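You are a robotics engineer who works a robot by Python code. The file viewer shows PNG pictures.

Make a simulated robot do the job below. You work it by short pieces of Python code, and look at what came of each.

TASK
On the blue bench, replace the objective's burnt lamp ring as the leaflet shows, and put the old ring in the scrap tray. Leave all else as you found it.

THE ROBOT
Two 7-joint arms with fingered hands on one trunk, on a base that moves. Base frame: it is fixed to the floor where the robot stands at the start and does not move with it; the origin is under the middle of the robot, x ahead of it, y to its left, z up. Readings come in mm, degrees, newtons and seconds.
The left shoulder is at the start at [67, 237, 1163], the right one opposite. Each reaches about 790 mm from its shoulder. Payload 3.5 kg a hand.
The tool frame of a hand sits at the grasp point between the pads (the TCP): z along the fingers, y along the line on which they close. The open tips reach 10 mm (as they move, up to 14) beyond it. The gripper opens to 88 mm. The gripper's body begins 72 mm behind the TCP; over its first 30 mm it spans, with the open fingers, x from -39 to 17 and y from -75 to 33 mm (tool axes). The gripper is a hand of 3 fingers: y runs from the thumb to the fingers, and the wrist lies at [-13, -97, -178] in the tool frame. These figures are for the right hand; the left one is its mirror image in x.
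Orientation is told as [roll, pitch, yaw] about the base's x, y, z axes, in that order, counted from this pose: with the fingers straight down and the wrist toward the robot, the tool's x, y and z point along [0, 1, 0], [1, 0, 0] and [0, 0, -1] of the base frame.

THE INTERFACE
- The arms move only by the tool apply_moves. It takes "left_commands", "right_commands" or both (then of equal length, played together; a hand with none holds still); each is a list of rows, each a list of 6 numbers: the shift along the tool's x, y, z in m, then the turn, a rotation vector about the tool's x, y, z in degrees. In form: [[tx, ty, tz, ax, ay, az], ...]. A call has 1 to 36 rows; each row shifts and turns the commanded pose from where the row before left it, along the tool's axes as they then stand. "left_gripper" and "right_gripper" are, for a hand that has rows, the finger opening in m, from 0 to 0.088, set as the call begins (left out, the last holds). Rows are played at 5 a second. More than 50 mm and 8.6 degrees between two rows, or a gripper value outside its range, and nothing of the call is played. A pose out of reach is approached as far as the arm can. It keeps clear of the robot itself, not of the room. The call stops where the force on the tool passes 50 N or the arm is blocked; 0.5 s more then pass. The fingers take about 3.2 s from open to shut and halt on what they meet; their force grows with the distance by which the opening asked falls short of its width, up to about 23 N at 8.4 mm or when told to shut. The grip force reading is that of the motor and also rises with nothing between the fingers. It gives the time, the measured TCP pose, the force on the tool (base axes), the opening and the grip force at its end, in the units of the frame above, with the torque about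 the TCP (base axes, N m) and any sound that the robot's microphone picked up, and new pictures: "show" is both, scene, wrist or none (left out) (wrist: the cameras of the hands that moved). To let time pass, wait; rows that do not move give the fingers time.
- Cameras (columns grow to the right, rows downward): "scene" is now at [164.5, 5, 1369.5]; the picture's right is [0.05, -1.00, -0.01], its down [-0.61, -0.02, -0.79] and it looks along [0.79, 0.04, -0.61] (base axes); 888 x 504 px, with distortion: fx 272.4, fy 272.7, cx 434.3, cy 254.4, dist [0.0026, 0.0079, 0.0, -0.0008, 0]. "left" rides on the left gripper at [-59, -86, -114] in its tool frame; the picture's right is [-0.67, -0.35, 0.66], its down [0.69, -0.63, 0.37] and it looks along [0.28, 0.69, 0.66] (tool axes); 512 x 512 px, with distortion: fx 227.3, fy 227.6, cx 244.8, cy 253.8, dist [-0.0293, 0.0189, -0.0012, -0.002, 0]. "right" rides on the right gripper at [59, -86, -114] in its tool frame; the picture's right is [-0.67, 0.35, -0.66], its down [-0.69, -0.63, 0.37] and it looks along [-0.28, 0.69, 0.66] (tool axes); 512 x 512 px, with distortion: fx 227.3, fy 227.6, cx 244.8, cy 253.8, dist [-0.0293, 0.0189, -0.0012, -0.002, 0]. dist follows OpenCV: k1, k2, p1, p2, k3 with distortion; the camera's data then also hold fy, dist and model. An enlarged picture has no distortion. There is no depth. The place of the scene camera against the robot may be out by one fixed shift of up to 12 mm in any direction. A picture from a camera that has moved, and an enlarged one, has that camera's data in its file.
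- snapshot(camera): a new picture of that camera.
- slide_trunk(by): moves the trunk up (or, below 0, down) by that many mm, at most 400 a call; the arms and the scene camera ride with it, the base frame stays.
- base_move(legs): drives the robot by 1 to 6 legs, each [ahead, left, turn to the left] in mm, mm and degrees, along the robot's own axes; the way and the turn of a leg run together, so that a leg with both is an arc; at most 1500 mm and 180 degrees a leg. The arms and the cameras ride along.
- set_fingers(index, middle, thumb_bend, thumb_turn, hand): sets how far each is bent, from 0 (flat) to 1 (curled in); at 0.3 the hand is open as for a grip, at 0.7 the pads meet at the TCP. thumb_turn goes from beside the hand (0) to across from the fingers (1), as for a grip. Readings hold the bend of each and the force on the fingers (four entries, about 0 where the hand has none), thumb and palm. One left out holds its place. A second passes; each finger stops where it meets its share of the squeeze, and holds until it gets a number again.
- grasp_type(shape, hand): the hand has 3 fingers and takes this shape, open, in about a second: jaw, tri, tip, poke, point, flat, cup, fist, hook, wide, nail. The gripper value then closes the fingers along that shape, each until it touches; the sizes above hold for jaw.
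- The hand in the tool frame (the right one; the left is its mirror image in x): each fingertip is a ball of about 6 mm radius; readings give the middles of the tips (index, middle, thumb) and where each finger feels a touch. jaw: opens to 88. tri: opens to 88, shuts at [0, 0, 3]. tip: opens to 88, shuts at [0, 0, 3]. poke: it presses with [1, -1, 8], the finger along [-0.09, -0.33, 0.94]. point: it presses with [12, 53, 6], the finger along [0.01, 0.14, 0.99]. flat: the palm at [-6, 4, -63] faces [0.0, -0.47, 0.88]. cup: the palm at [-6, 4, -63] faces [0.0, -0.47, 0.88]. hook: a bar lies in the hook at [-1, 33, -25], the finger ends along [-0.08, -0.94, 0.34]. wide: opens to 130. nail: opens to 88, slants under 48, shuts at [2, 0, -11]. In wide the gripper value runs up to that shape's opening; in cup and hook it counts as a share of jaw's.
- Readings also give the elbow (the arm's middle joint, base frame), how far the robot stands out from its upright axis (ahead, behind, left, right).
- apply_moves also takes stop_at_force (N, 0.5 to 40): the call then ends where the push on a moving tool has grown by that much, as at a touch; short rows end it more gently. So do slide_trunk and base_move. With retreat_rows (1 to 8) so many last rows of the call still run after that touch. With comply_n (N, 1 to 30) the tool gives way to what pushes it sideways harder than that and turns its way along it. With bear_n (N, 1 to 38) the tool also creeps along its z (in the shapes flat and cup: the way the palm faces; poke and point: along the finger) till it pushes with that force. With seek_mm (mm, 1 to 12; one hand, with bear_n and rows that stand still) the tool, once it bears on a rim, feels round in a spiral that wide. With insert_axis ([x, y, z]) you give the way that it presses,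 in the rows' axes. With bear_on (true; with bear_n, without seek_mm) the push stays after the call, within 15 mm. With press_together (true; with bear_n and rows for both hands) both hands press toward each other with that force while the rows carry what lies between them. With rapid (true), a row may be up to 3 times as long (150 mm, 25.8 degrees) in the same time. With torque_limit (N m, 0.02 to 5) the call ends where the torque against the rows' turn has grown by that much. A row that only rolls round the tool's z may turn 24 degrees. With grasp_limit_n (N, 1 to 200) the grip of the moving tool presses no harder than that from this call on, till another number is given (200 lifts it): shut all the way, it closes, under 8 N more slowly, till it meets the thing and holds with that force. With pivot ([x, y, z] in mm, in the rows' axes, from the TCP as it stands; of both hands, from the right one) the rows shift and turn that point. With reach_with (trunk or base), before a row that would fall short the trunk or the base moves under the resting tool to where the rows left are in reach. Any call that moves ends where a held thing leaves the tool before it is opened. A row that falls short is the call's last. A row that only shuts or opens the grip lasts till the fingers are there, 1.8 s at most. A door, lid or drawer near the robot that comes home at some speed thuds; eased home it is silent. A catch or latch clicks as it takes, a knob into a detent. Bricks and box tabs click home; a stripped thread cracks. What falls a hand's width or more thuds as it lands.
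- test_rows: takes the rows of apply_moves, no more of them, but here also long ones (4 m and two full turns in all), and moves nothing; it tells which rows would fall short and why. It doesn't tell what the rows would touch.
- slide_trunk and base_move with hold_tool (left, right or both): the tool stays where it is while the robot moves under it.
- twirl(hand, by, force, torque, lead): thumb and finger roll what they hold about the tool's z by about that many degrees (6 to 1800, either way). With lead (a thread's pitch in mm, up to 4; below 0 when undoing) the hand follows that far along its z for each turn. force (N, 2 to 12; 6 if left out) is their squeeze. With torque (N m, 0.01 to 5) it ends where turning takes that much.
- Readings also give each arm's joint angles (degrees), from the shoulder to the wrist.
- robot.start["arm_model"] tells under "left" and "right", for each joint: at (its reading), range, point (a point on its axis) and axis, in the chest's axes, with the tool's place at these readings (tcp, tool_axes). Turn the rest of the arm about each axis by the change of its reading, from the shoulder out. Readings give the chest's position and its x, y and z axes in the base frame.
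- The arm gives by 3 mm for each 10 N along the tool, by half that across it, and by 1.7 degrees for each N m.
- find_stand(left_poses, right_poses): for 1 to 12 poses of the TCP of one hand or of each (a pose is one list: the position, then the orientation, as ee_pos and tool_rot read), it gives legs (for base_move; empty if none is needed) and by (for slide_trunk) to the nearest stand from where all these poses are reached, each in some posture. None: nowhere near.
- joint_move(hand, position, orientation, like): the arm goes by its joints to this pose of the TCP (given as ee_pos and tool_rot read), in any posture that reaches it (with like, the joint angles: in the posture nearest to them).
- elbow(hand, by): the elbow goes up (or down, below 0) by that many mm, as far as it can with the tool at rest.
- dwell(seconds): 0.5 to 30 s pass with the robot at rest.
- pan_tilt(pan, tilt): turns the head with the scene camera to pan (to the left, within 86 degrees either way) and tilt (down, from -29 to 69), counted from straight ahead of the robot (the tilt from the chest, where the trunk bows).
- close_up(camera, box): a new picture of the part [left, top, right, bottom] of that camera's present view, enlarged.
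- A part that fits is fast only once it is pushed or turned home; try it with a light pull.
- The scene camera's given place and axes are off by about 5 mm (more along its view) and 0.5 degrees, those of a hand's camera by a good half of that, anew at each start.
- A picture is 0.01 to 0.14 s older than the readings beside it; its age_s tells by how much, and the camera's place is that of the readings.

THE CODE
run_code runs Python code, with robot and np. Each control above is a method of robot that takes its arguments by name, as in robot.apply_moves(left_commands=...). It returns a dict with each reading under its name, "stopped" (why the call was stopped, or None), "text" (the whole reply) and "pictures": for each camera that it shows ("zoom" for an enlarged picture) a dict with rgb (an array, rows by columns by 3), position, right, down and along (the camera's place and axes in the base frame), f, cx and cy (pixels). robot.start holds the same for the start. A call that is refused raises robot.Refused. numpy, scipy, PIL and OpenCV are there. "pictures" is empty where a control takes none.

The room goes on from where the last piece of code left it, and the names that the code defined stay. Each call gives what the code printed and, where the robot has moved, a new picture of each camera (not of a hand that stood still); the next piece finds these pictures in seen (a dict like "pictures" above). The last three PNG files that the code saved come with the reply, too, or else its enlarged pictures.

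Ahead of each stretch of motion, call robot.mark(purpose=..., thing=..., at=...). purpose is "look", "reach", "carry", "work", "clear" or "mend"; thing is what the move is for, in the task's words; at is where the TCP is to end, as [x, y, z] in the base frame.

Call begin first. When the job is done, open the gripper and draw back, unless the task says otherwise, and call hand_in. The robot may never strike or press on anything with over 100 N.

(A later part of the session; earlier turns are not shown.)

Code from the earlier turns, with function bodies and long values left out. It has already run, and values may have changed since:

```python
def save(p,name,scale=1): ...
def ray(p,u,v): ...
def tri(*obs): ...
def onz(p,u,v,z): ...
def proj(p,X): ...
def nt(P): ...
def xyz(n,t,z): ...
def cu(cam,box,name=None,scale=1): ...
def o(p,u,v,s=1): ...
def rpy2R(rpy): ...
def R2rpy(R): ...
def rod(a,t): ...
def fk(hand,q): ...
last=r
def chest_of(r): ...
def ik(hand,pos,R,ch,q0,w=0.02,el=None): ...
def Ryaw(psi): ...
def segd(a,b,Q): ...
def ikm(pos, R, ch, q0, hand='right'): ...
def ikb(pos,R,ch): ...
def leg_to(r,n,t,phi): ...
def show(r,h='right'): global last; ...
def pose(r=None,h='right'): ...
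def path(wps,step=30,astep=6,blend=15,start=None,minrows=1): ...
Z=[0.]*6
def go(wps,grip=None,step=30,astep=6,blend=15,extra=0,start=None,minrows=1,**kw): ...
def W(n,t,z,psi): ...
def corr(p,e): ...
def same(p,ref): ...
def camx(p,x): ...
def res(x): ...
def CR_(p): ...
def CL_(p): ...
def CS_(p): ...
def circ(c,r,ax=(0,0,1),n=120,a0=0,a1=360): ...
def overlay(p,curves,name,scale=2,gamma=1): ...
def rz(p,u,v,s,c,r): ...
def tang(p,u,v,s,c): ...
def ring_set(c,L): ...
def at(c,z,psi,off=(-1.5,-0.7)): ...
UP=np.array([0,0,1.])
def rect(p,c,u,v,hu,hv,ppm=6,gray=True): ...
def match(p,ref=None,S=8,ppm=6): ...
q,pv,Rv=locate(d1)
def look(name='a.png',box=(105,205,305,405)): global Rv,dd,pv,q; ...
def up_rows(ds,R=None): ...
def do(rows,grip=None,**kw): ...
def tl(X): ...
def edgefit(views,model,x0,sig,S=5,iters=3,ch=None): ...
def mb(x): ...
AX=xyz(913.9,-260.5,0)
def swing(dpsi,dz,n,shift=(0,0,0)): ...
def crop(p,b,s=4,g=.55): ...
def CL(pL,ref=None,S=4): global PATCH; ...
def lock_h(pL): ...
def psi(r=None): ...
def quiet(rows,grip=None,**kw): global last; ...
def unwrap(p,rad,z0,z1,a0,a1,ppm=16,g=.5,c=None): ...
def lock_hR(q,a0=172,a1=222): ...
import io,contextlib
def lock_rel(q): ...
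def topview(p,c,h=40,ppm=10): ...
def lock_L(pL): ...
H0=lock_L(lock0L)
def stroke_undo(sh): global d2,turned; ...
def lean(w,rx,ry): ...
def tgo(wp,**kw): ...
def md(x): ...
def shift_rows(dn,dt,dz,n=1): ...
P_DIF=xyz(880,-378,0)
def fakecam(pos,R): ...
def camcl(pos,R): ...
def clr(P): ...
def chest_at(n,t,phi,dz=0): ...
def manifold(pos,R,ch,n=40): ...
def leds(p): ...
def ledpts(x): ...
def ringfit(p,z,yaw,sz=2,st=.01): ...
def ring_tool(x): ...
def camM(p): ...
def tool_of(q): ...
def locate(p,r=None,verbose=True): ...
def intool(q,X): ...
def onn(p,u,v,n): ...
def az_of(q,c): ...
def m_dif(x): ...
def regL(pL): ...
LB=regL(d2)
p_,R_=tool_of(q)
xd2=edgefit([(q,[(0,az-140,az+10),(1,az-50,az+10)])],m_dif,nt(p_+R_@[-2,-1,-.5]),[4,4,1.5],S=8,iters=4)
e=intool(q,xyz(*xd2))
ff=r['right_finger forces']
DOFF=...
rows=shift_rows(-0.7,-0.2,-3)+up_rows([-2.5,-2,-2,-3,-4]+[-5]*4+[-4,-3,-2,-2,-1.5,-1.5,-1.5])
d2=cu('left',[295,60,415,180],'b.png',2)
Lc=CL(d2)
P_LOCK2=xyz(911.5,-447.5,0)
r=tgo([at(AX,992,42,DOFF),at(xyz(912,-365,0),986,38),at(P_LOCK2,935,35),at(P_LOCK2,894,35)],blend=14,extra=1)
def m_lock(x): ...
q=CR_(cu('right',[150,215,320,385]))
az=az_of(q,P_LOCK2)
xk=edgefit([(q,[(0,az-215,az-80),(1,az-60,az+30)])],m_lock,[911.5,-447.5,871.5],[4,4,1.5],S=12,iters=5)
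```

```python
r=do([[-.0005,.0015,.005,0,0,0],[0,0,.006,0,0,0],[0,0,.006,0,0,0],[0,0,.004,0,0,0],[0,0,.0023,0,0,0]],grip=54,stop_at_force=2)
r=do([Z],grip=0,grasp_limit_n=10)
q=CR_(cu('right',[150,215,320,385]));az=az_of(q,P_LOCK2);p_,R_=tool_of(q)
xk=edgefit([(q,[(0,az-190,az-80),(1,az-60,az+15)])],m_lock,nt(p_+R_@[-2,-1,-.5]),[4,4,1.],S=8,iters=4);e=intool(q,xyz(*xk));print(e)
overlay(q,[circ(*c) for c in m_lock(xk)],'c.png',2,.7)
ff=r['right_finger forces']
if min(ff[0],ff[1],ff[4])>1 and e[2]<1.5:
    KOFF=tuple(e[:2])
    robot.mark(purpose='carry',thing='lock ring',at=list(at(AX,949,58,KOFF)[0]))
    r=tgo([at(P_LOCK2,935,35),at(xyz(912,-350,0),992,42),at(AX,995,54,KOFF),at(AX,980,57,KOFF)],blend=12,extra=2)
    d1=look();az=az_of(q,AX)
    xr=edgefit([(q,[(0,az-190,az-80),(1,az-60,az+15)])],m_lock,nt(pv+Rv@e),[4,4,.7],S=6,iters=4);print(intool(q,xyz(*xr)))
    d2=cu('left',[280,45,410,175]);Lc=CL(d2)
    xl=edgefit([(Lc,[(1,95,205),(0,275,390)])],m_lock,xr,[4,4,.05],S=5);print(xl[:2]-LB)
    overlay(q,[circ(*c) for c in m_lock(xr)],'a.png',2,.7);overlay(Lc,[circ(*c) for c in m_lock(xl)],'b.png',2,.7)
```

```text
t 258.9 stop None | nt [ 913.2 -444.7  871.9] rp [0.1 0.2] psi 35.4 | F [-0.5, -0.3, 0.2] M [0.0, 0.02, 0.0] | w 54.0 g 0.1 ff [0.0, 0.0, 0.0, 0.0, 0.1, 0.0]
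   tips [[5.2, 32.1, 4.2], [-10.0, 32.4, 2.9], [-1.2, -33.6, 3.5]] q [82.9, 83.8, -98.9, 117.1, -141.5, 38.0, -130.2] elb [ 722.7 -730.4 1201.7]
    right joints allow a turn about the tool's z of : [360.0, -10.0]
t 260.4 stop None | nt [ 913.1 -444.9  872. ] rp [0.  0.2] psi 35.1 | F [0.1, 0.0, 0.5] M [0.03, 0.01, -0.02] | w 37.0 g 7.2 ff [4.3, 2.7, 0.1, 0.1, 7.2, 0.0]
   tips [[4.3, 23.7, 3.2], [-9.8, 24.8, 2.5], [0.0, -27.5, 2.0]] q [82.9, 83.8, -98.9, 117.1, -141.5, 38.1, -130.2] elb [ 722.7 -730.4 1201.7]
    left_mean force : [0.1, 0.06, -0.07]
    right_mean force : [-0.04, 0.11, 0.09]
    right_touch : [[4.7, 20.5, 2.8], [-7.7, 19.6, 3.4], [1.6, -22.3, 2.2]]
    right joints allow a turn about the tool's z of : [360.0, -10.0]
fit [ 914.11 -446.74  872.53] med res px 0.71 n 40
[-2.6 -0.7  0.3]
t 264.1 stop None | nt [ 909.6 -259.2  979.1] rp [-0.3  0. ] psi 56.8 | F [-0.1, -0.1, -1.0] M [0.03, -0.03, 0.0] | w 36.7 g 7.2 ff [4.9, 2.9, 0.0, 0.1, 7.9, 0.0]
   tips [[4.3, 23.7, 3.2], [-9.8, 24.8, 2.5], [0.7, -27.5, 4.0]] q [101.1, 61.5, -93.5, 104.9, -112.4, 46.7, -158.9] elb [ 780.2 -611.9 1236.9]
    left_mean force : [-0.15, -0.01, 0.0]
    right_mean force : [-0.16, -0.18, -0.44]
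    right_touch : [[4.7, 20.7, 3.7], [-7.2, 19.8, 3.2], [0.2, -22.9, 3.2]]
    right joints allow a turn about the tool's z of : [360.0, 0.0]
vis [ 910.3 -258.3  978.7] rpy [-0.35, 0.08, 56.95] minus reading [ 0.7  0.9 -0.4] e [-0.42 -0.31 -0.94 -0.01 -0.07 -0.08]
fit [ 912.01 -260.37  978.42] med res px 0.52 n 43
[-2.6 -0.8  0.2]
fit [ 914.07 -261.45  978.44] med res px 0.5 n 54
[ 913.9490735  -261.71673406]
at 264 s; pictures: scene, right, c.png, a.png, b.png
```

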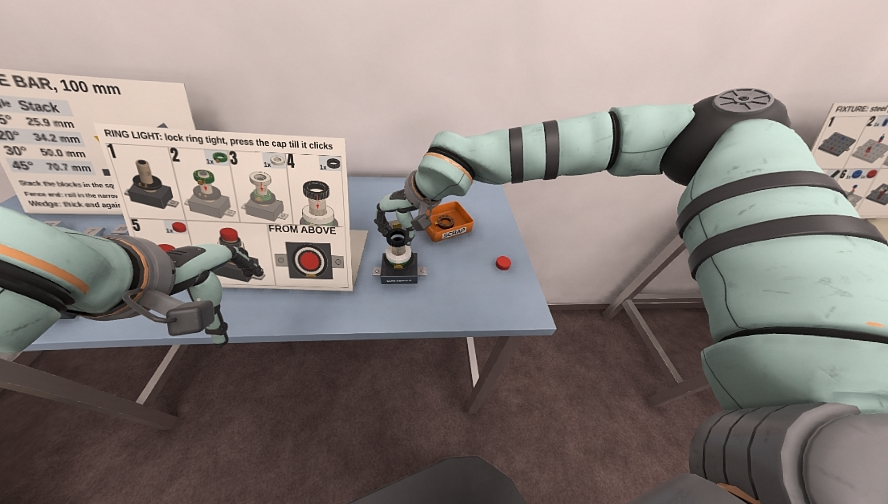

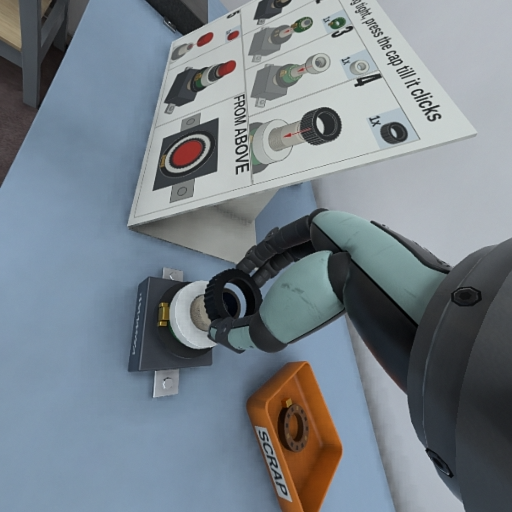

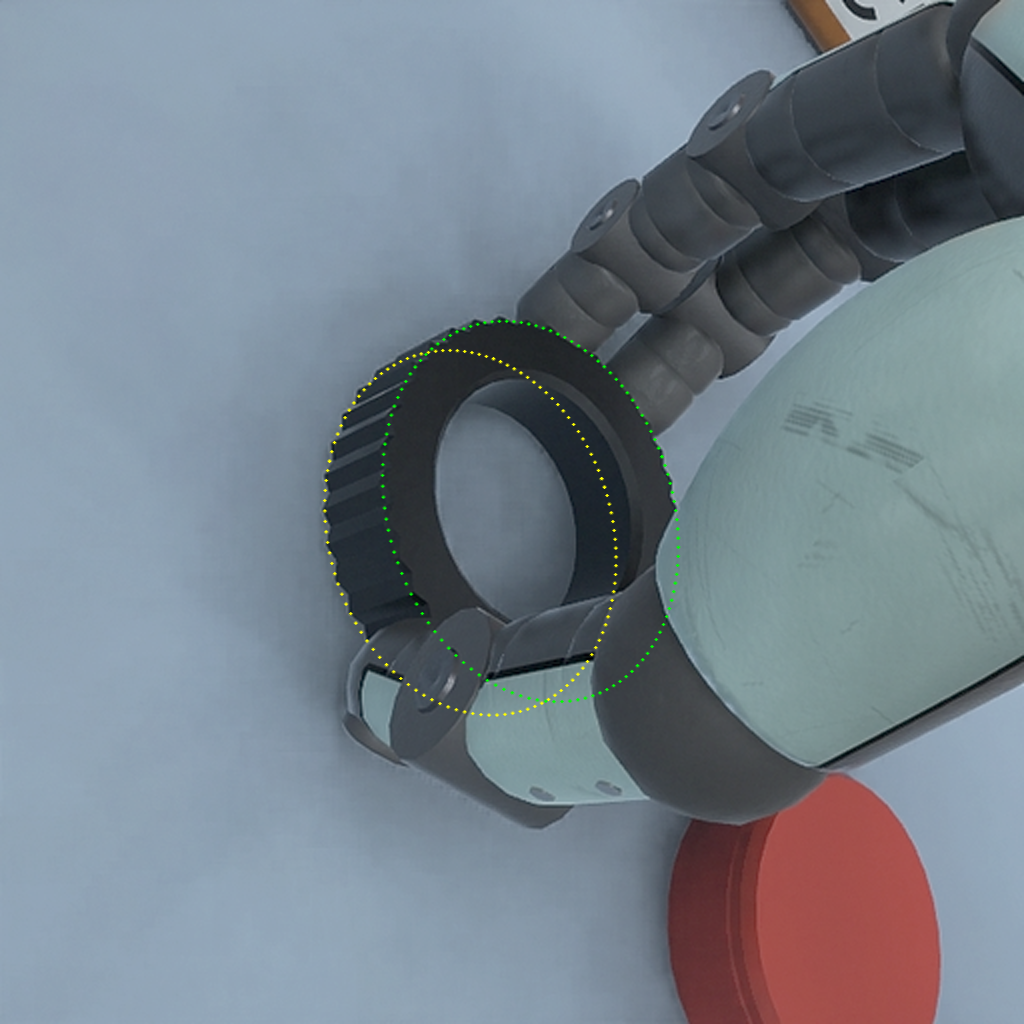

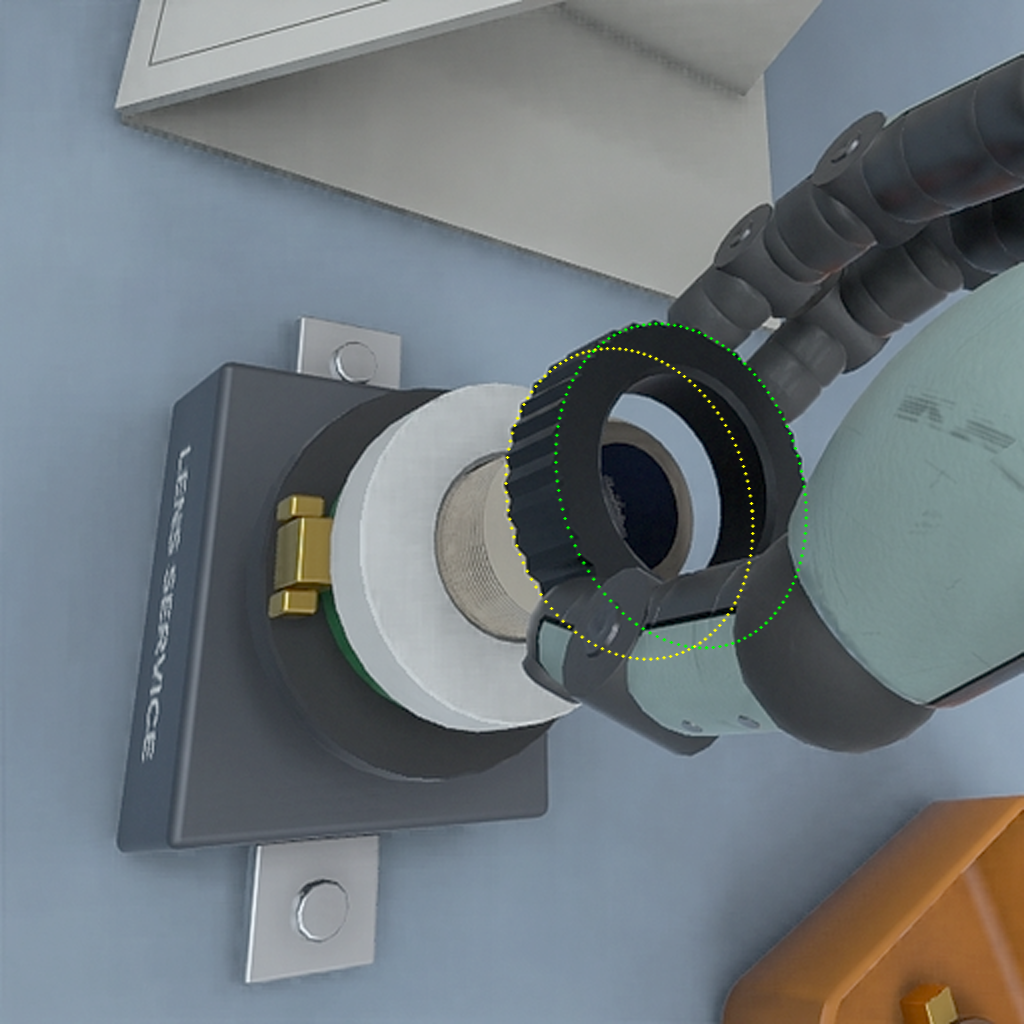

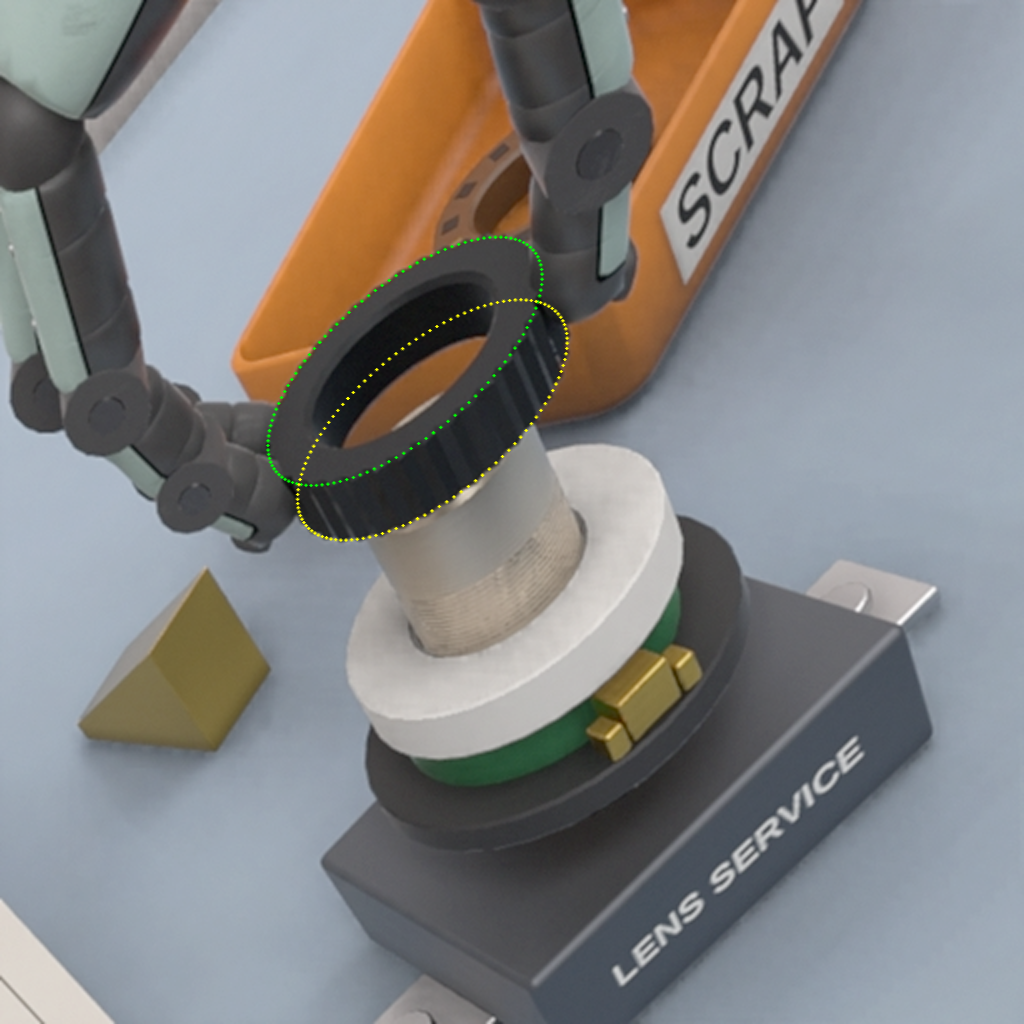

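```python
rows=shift_rows(1.8,0.3,-1.5)+up_rows([-1.5,-2,-2,-3,-4,-4,-4,-3,-2,-2,-1.5,-1.5,-1.5,-1.5])
r=do(rows,stop_at_force=3)
d1=look();d2=cu('left',[295,60,415,180],'b.png',2);print('rise',lock_L(d2)-H0,intool(q,np.r_[AX[:2],945]))
```

```text
t 267.8 stop stopped in row 15 (right hand): the force on the tool changed by as much as was asked; the commanded pose now lies on the row's line, as far along as the tool got | nt [ 914.2 -258.2  948.5] rp [-0.5 -0.1] psi 56.8 | F [1.1, 0.1, 1.4] M [-0.01, -0.02, -0.03] | w 36.1 g 9.4 ff [6.0, 3.8, 0.1, 0.1, 9.5, 0.0]
   tips [[4.9, 22.7, 2.5], [-9.2, 23.8, 3.5], [-0.3, -27.2, 2.3]] q [97.7, 59.6, -94.3, 103.6, -116.4, 44.1, -156.1] elb [ 785.6 -609.  1218.7]
    right_touch : [[6.0, 19.5, 3.0], [-7.0, 20.8, 3.8], [0.1, -23.2, 1.8]]
    right joints allow a turn about the tool's z of : [360.0, 0.0]
    stopped in row 15 (right hand) : the force on the tool changed by as much as was asked; the commanded pose now lies on the row's line, as far along as the tool got
vis [ 913.4 -258.1  947.8] rpy [-0.38, -0.15, 56.97] minus reading [-0.9  0.1 -0.7] e [-0.89  1.42 -0.72  0.1   0.02 -0.02]
rise 3.8999999999999773 [-1.7 -1.7  2.8]
at 268 s; pictures: scene, right, a.png, b.png
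```

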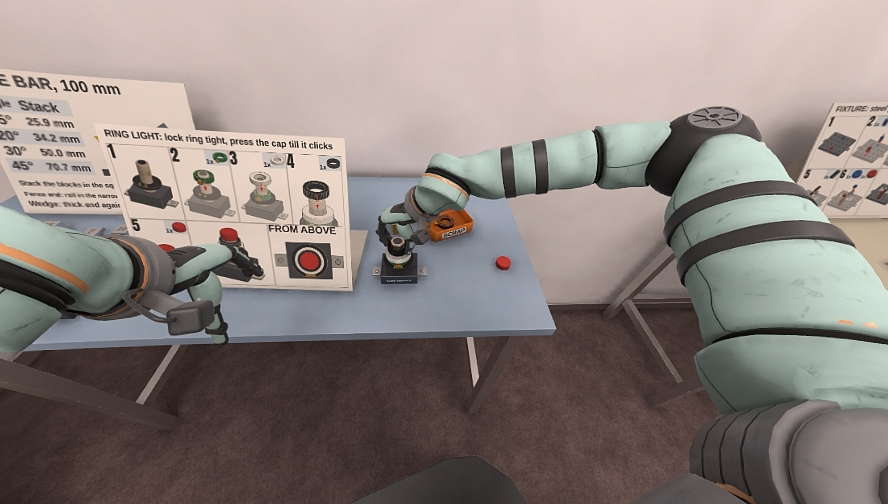

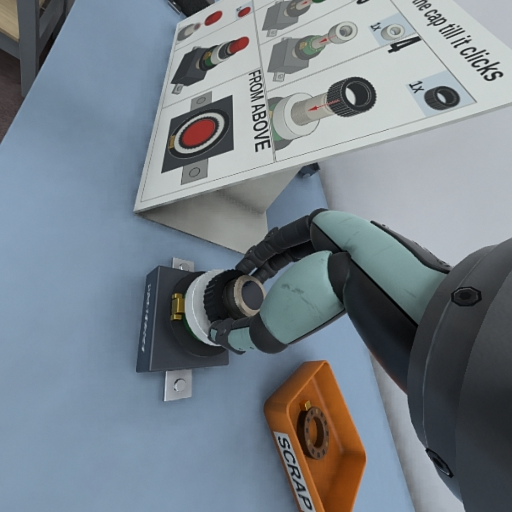

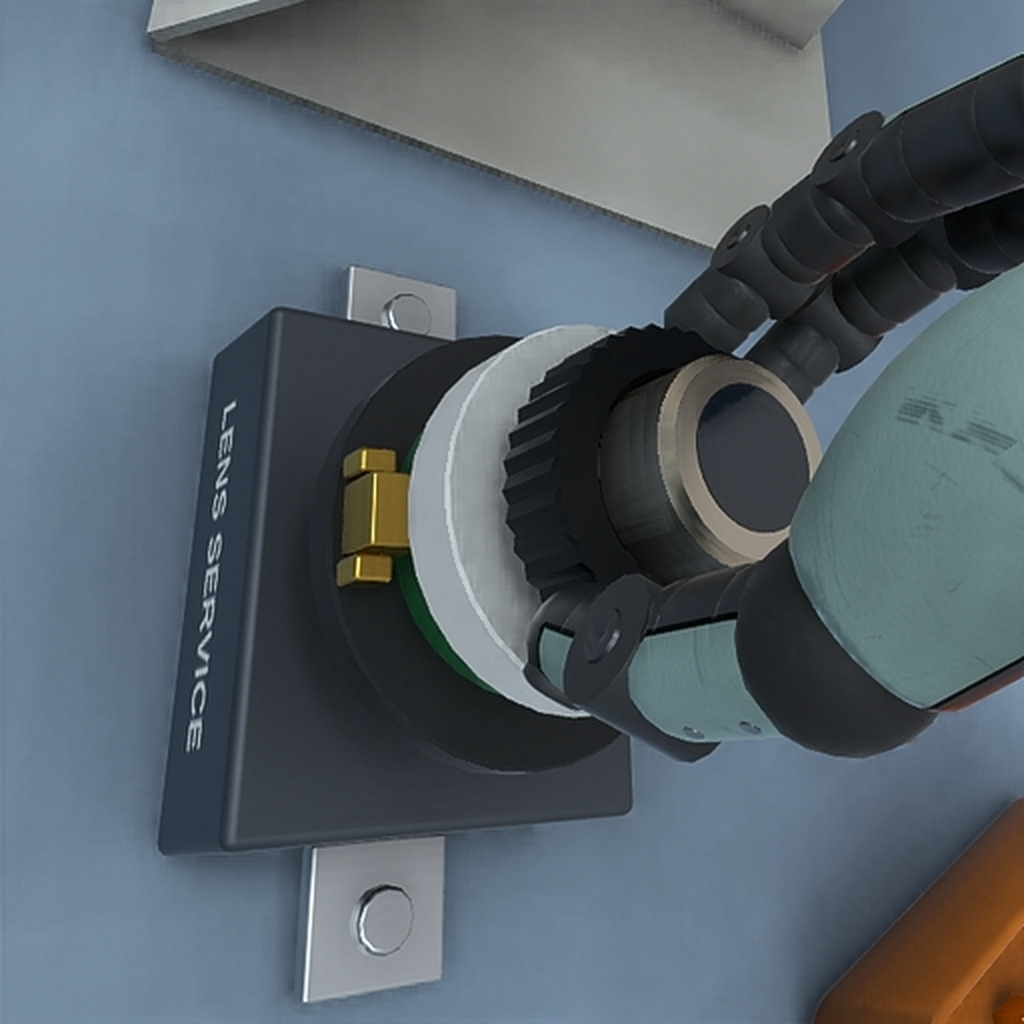

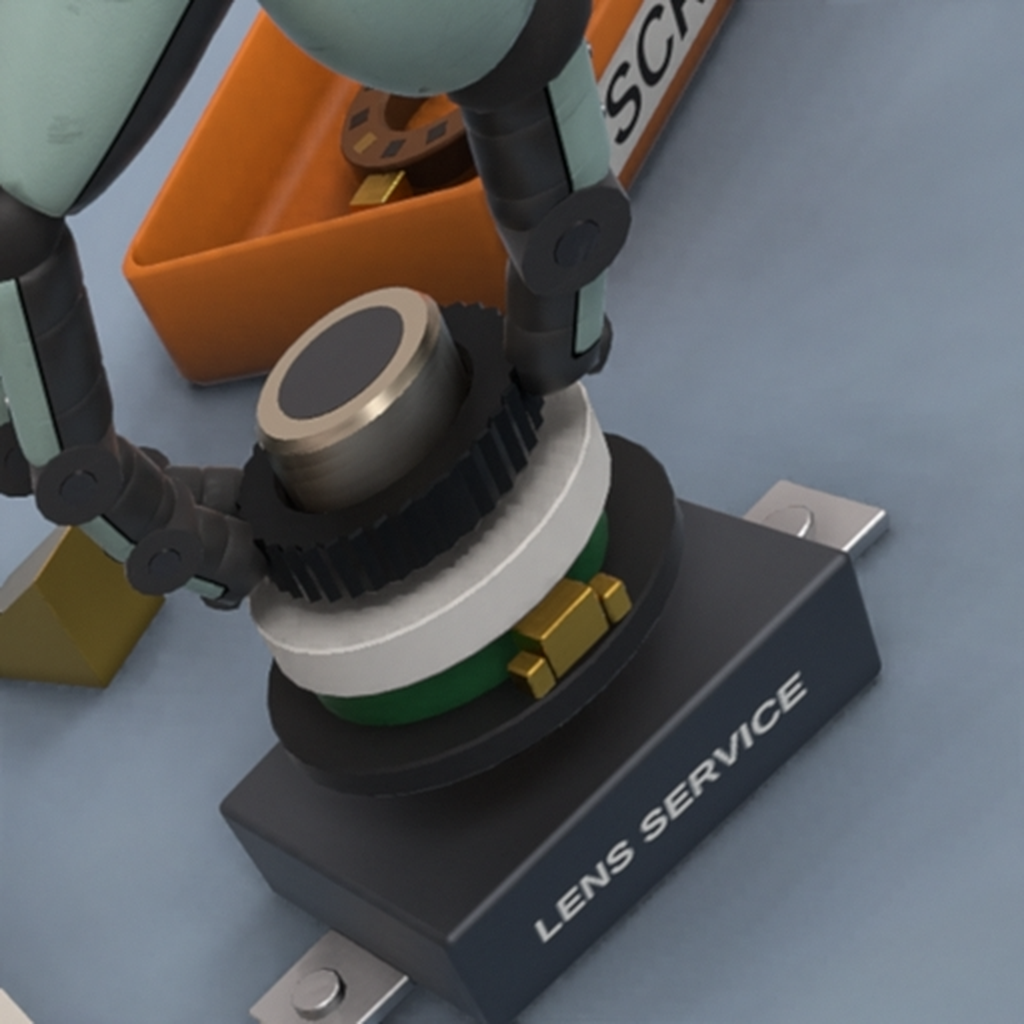

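```python
PIV=[-1.8,-1.0,0]
robot.mark(purpose='work',thing='lock ring',at=list(np.r_[AX[:2],944]))
def rise():
    global d2
    d2=cu('left',[295,60,415,180],'b.png',2);return round(lock_L(d2)-H0,2)
a=psi()+40;r=quiet(swing(-a,-0.8,9),torque_limit=0.25,pivot=PIV,grasp_limit_n=9);done=a
def rewind(dz=0.4,sh=(0,0,0),top=115):
    quiet([Z],grip=53)
    for tp in (top,60):
        a=tp-psi();rows=swing(a,dz,int(np.ceil(a/17))+1,sh)
        if 'every row' in robot.test_rows(right_commands=rows+swing(-a,0,12))['text']: break
    quiet(rows,pivot=PIV);print('done',round(done),'rise',rise(),last['right_joint angles'])
def screw(dz=-0.9):
    global done
    quiet([Z],grip=0);p0=psi();a=p0+40
    r=quiet(swing(-a,dz,int(np.ceil(a/13.2))+1),torque_limit=0.25,pivot=PIV);done+=p0-psi()
    return r
if not r['stopped']:
    rewind()
    r=screw()
    if not r['stopped']: rewind()
d1=cu('right',(90,190,330,430),'a.png',2)
```

```text
t 269.8  [ 916.  -259.3  946.1] psi -39.8 F [1.8, -2.7, 4.2] Mz 0.01 ff [6.6, 4.2, 0.0, 0.0, 8.1, 0.1] [[4.5, 19.9, 3.0], [-7.4, 20.9, 3.2], [1.0, -22.0, 1.2]] 
 t 271.9  [ 915.6 -259.2  946.6] psi -39.9 F [0.29, -0.29, 0.14] Mz 0.0 ff [0.0, 0.1, 0.0, 0.0, 0.0, 0.0]  
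 t 275.3  [ 913.2 -259.6  945.2] psi 115.2 F [-1.3, 0.2, 0.4] Mz -0.01 ff [0.1, 0.0, 0.0, 0.1, 0.0, 0.0]  
done 97 rise 3.8 [121.3, 38.3, -142.2, 75.9, -150.1, -57.9, -90.6]
 t 276.8  [ 913.  -259.2  945. ] psi 115.1 F [-0.47, 0.23, 0.05] Mz 0.01 ff [3.3, 2.4, 0.1, 0.0, 5.1, 0.0] [[3.8, 19.3, 4.4], [-8.0, 20.0, 3.8], [0.1, -23.5, 2.4]] 
 t 279.8  [ 917.7 -258.6  944.6] psi -39.9 F [5.2, 1.9, 0.3] Mz 0.08 ff [8.1, 4.5, 0.1, 0.1, 7.7, 0.0] [[3.3, 20.8, 2.8], [-8.3, 20.7, 2.9], [1.7, -22.0, 1.8]] 
 t 281.4  [ 915.5 -259.6  944.6] psi -40.0 F [2.31, 1.07, -0.22] Mz -0.02 ff [0.0, 0.0, 0.1, 0.1, 0.1, 0.1]  
 t 284.7  [ 913.6 -258.6  944.1] psi 115.3 F [-0.3, -0.2, -0.4] Mz 0.03 ff [0.0, 0.0, 0.0, 0.1, 0.0, 0.0]  
done 252 rise 3.3 [121.0, 38.3, -141.7, 75.7, -150.8, -57.8, -90.2]
at 285 s; pictures: scene, right, b.png, a.png
```

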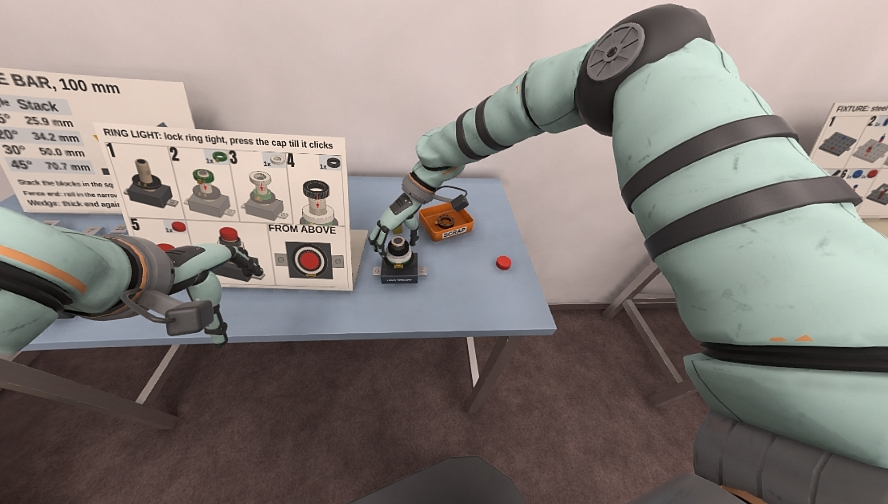

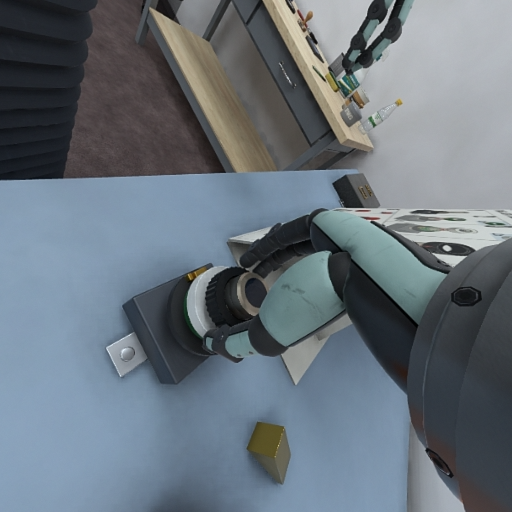

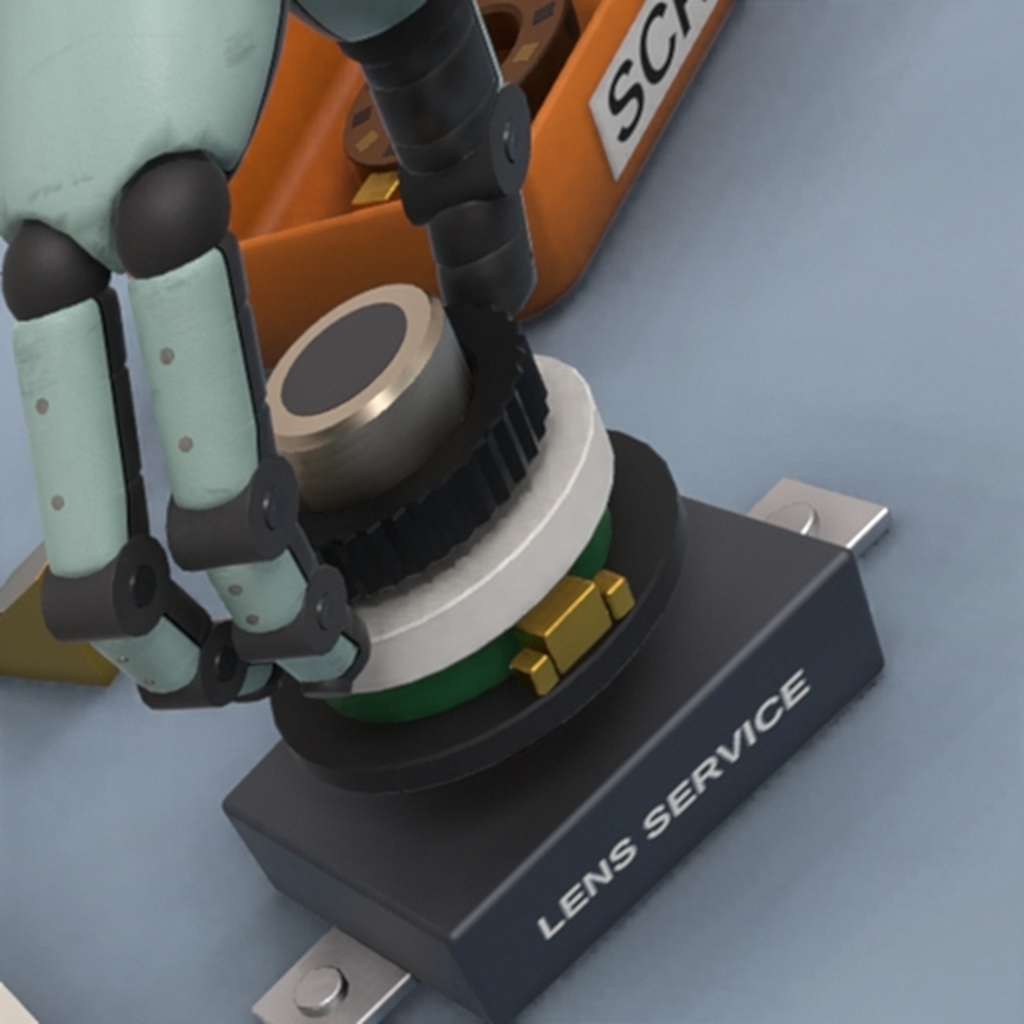

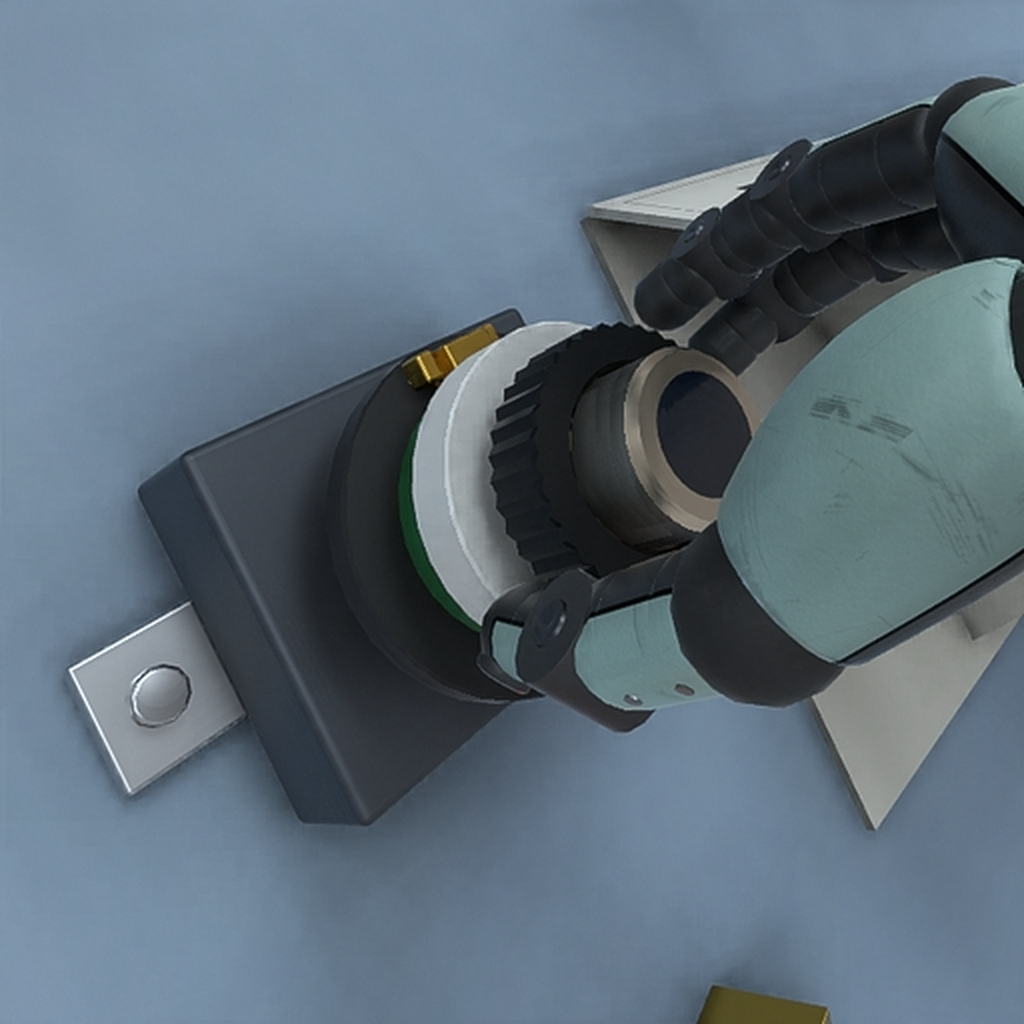

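```python
PIV=[-2.3,-1.6,0]
for k in range(5):
    r=screw(dz=0 if k==0 else -0.5)
    if r['stopped']: break
    rewind(dz=float(np.clip(946-last['right_ee_pos'][2],-0.5,1.2))*0.8)
d1=cu('right',(90,190,330,430),'a.png',2)
```

```text
t 286.1  [ 913.2 -258.7  944.5] psi 115.1 F [-0.25, 0.09, -0.09] Mz 0.0 ff [4.8, 2.6, 0.1, 0.1, 7.0, 0.1] [[4.0, 19.7, 2.3], [-9.4, 18.3, 2.7], [0.0, -23.7, 2.3]] 
 t 289.1  [ 917.5 -259.3  943.8] psi -40.4 F [3.4, -0.4, 0.9] Mz 0.06 ff [6.8, 4.3, 0.0, 0.1, 7.5, 0.0] [[3.8, 19.4, 3.7], [-8.9, 19.3, 3.9], [0.0, -22.2, 3.2]] 
 t 290.9  [ 918.7 -259.3  942.8] psi -40.1 F [0.84, -0.22, 0.28] Mz 0.0 ff [0.0, 0.1, 0.0, 0.0, 0.1, 0.0]  
 t 294.4  [ 913.2 -258.6  944.5] psi 114.8 F [0.7, -0.5, -0.6] Mz -0.02 ff [0.0, 0.1, 0.1, 0.1, 0.0, 0.0]  
done 407 rise 2.85 [121.1, 38.5, -141.6, 76.0, -150.7, -57.5, -90.0]
 t 296.8  [ 913.  -258.6  945. ] psi 114.8 F [-0.61, 0.56, 0.03] Mz -0.05 ff [4.2, 4.4, 0.0, 0.0, 6.0, 0.0] [[3.7, 18.1, 3.3], [-9.0, 17.2, 3.9], [-1.1, -23.4, 2.1]] 
 t 299.9  [ 917.  -260.1  944.7] psi -39.9 F [5.0, -0.7, 0.8] Mz 0.04 ff [7.0, 5.3, 0.1, 0.1, 7.3, 0.0] [[3.9, 18.6, 2.6], [-8.3, 19.6, 4.5], [0.4, -22.8, 2.4]] 
 t 301.6  [ 916.7 -259.8  945.1] psi -39.9 F [1.16, 0.18, -0.52] Mz 0.0 ff [0.1, 0.1, 0.1, 0.0, 0.0, 0.0]  
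 t 305.3  [ 914.3 -258.9  946.1] psi 115.0 F [-1.1, -0.1, 0.1] Mz 0.01 ff [0.0, 0.0, 0.0, 0.0, 0.0, 0.0]  
done 562 rise 2.35 [121.0, 38.6, -141.3, 75.8, -151.2, -57.7, -89.6]
 t 306.8  [ 913.7 -258.8  945.8] psi 115.0 F [0.32, 0.03, 0.11] Mz -0.01 ff [3.2, 1.8, 0.0, 0.0, 5.7, 0.0] [[3.8, 18.3, 2.8], [-7.8, 18.0, 3.2], [-0.6, -23.3, 1.7]] 
 t 309.8  [ 917.8 -258.6  946. ] psi -39.9 F [2.6, -0.4, 0.7] Mz 0.05 ff [6.6, 4.5, 0.0, 0.0, 8.3, 0.0] [[5.4, 18.8, 2.9], [-8.4, 19.4, 4.2], [-0.8, -23.2, 1.6]] 
 t 311.6  [ 917.3 -258.6  946.4] psi -39.6 F [0.34, -0.18, 0.68] Mz 0.02 ff [0.1, 0.0, 0.1, 0.0, 0.0, 0.0]  
 t 315.5  [ 914.3 -259.6  944.2] psi 114.6 F [0.0, -0.1, -0.2] Mz -0.03 ff [0.0, 0.0, 0.1, 0.0, 0.1, 0.0]  
done 717 rise 2.0 [121.1, 38.5, -141.5, 75.8, -151.0, -57.3, -89.8]
 t 317.6  [ 912.9 -257.9  945.3] psi 114.6 F [0.04, 0.96, -0.09] Mz 0.02 ff [3.4, 3.1, 0.0, 0.1, 5.1, 0.0] [[5.1, 18.0, 3.8], [-8.2, 17.8, 3.9], [0.3, -23.4, 1.9]] 
 t 320.4  [ 917.4 -260.6  944.5] psi -39.7 F [0.3, -3.7, 0.0] Mz 0.02 ff [5.4, 4.6, 0.0, 0.0, 7.6, 0.1] [[3.8, 19.7, 3.3], [-8.4, 18.6, 3.9], [-0.6, -24.4, 2.6]] 
 t 322.3  [ 918.  -258.9  946.8] psi -39.7 F [0.4, -0.93, -0.58] Mz 0.01 ff [0.0, 0.0, 0.0, 0.0, 0.1, 0.1]  
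 t 326.2  [ 912.4 -257.9  946.6] psi 114.8 F [0.3, -0.9, 0.2] Mz -0.03 ff [0.0, 0.0, 0.0, 0.0, 0.0, 0.0]  
done 871 rise 1.55 [121.3, 38.2, -141.8, 75.7, -150.3, -57.8, -89.9]
 t 328.5  [ 912.3 -257.9  946.5] psi 114.8 F [-0.29, 0.67, -0.11] Mz 0.01 ff [6.9, 3.6, 0.0, 0.1, 7.9, 0.0] [[4.1, 16.7, 3.0], [-7.9, 17.1, 3.6], [0.0, -25.4, 2.6]] 
 t 331.5  [ 917.7 -261.6  947.3] psi -39.9 F [3.0, -3.3, 0.4] Mz 0.03 ff [7.0, 4.7, 0.0, 0.0, 7.8, 0.0] [[4.8, 17.7, 4.0], [-7.8, 16.0, 3.0], [0.6, -23.8, 2.2]] 
 t 333.0  [ 917.4 -258.6  946. ] psi -39.8 F [1.34, -1.16, -0.44] Mz 0.02 ff [0.0, 0.1, 0.0, 0.1, 0.0, 0.0]  
 t 336.5  [ 911.7 -260.4  948.4] psi 114.8 F [-0.8, 0.7, -1.4] Mz -0.02 ff [0.0, 0.1, 0.1, 0.0, 0.0, 0.0]  
done 1026 rise 1.15 [121.0, 39.1, -141.1, 76.4, -151.4, -57.3, -89.8]
at 337 s; pictures: scene, right, b.png, a.png
```

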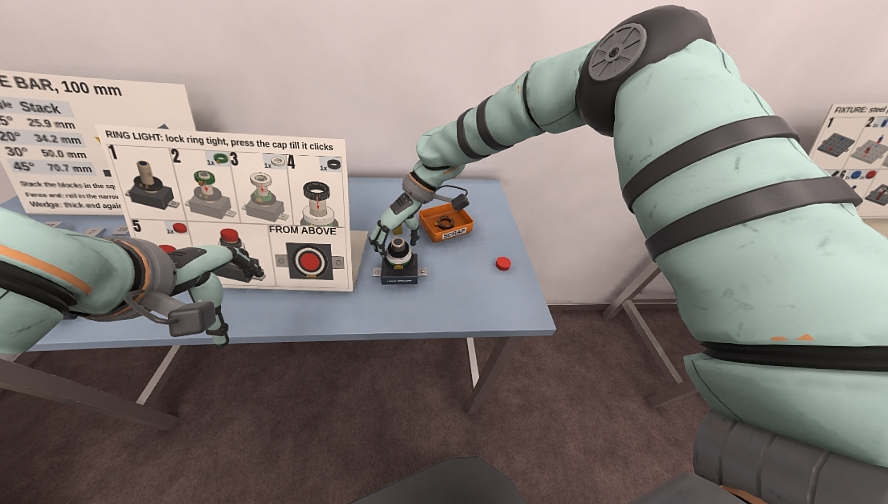

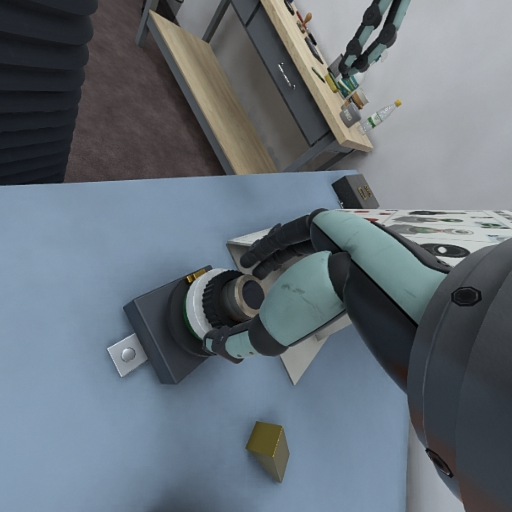

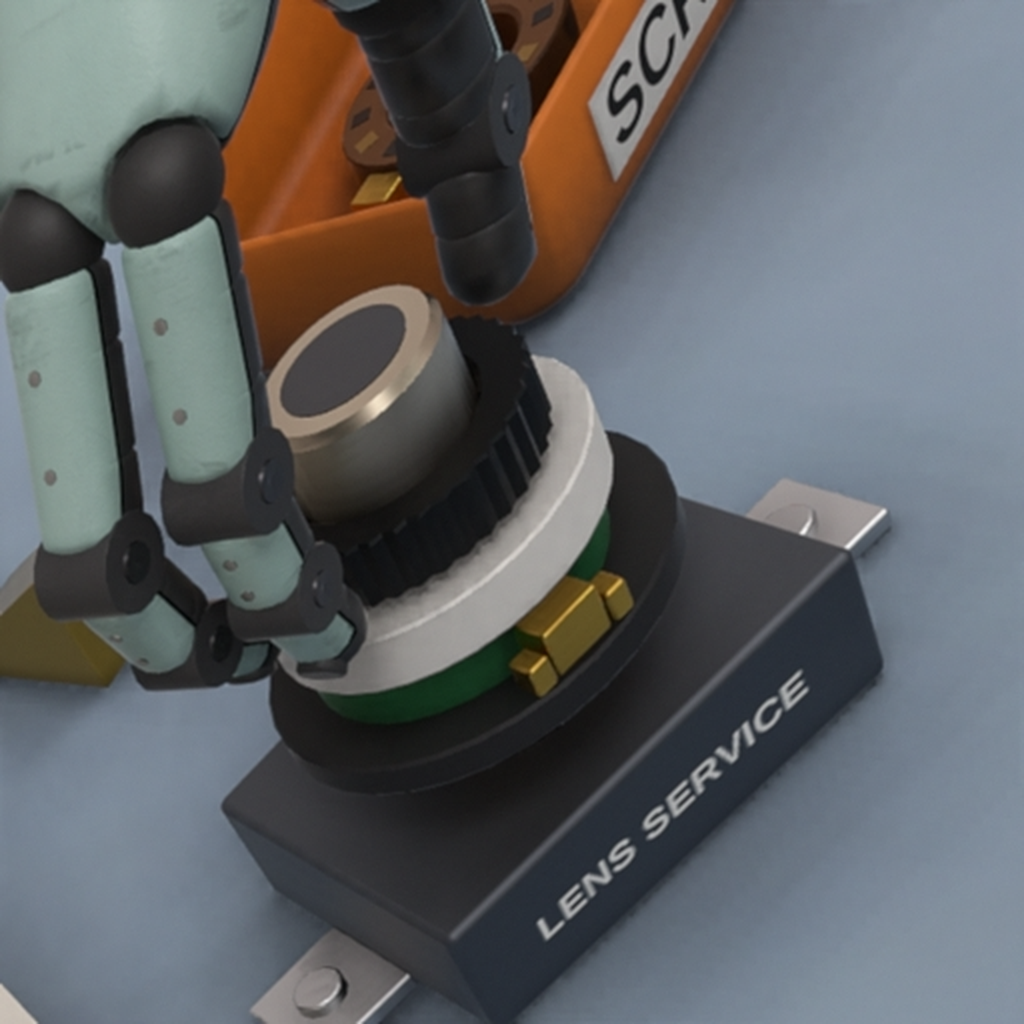

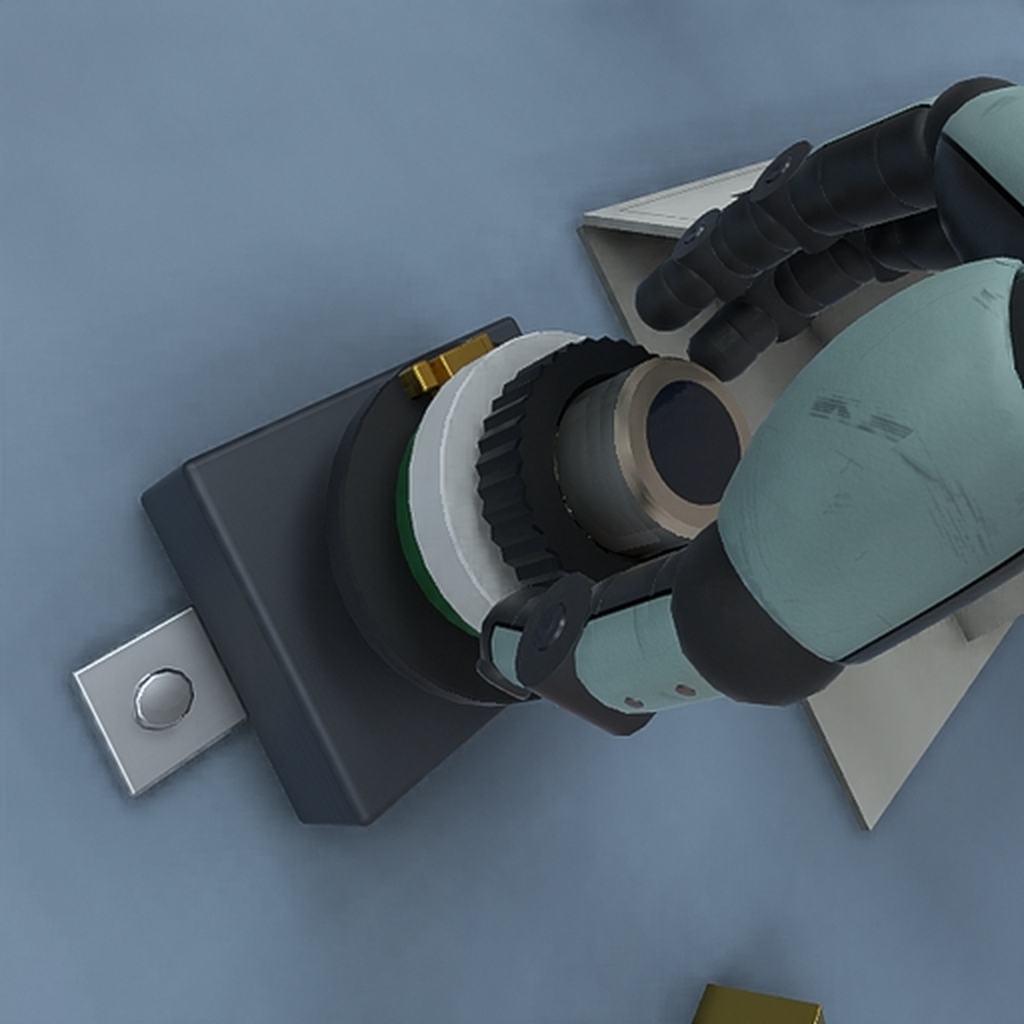

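```python
quiet(shift_rows(0.8,-0.8,-2.6)+[Z]*3,grip=0)
p0=psi();a=p0+40
r=quiet(swing(-a,-0.5,13),torque_limit=0.25,pivot=PIV);done+=p0-psi()
if not r['stopped']:
    rewind(dz=float(np.clip(944.7-last['right_ee_pos'][2],-1,1))*0.6)
    r=screw(dz=-0.5)
print(done,rise())
d1=cu('right',(90,190,330,430),'a.png',2)
```

```text
t 337.8  [ 913.4 -260.8  943.1] psi 114.8 F [0.07, 0.44, 0.08] Mz 0.04 ff [4.7, 2.4, 0.0, 0.0, 6.8, 0.1] [[5.3, 20.8, 3.0], [-7.4, 21.4, 3.3], [-0.3, -21.7, 1.8]] 
 t 340.9  [ 916.7 -259.3  944.7] psi -39.9 F [-2.8, -0.5, -0.6] Mz 0.03 ff [4.0, 2.6, 0.1, 0.0, 8.5, 0.0] [[4.9, 20.0, 2.7], [-6.1, 19.2, 3.4], [0.0, -22.8, 2.2]] 
 t 342.2  [ 918.4 -259.   945.5] psi -39.6 F [-0.89, -0.45, -0.87] Mz 0.01 ff [0.0, 0.0, 0.1, 0.0, 0.1, 0.0]  
 t 346.1  [ 913.3 -259.7  944.2] psi 114.6 F [0.3, 0.3, -0.1] Mz -0.01 ff [0.0, 0.1, 0.1, 0.0, 0.0, 0.1]  
done 1181 rise 0.75 [120.8, 38.7, -141.5, 75.8, -150.4, -57.7, -90.1]
 t 347.4  [ 913.3 -260.1  944.3] psi 114.5 F [-0.16, 0.18, -0.1] Mz -0.01 ff [5.5, 2.6, 0.0, 0.0, 8.3, 0.0] [[4.8, 18.9, 2.7], [-8.3, 19.7, 3.3], [0.1, -22.9, 2.7]] 
 t 350.3  [ 917.5 -259.9  943.7] psi -40.1 F [2.0, -4.0, -0.2] Mz 0.06 ff [6.7, 3.6, 0.1, 0.0, 7.8, 0.1] [[4.9, 18.7, 3.0], [-8.3, 19.0, 2.4], [-1.0, -23.1, 2.5]] 
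1335.2 0.25
at 350 s; pictures: scene, right, b.png, a.png
```

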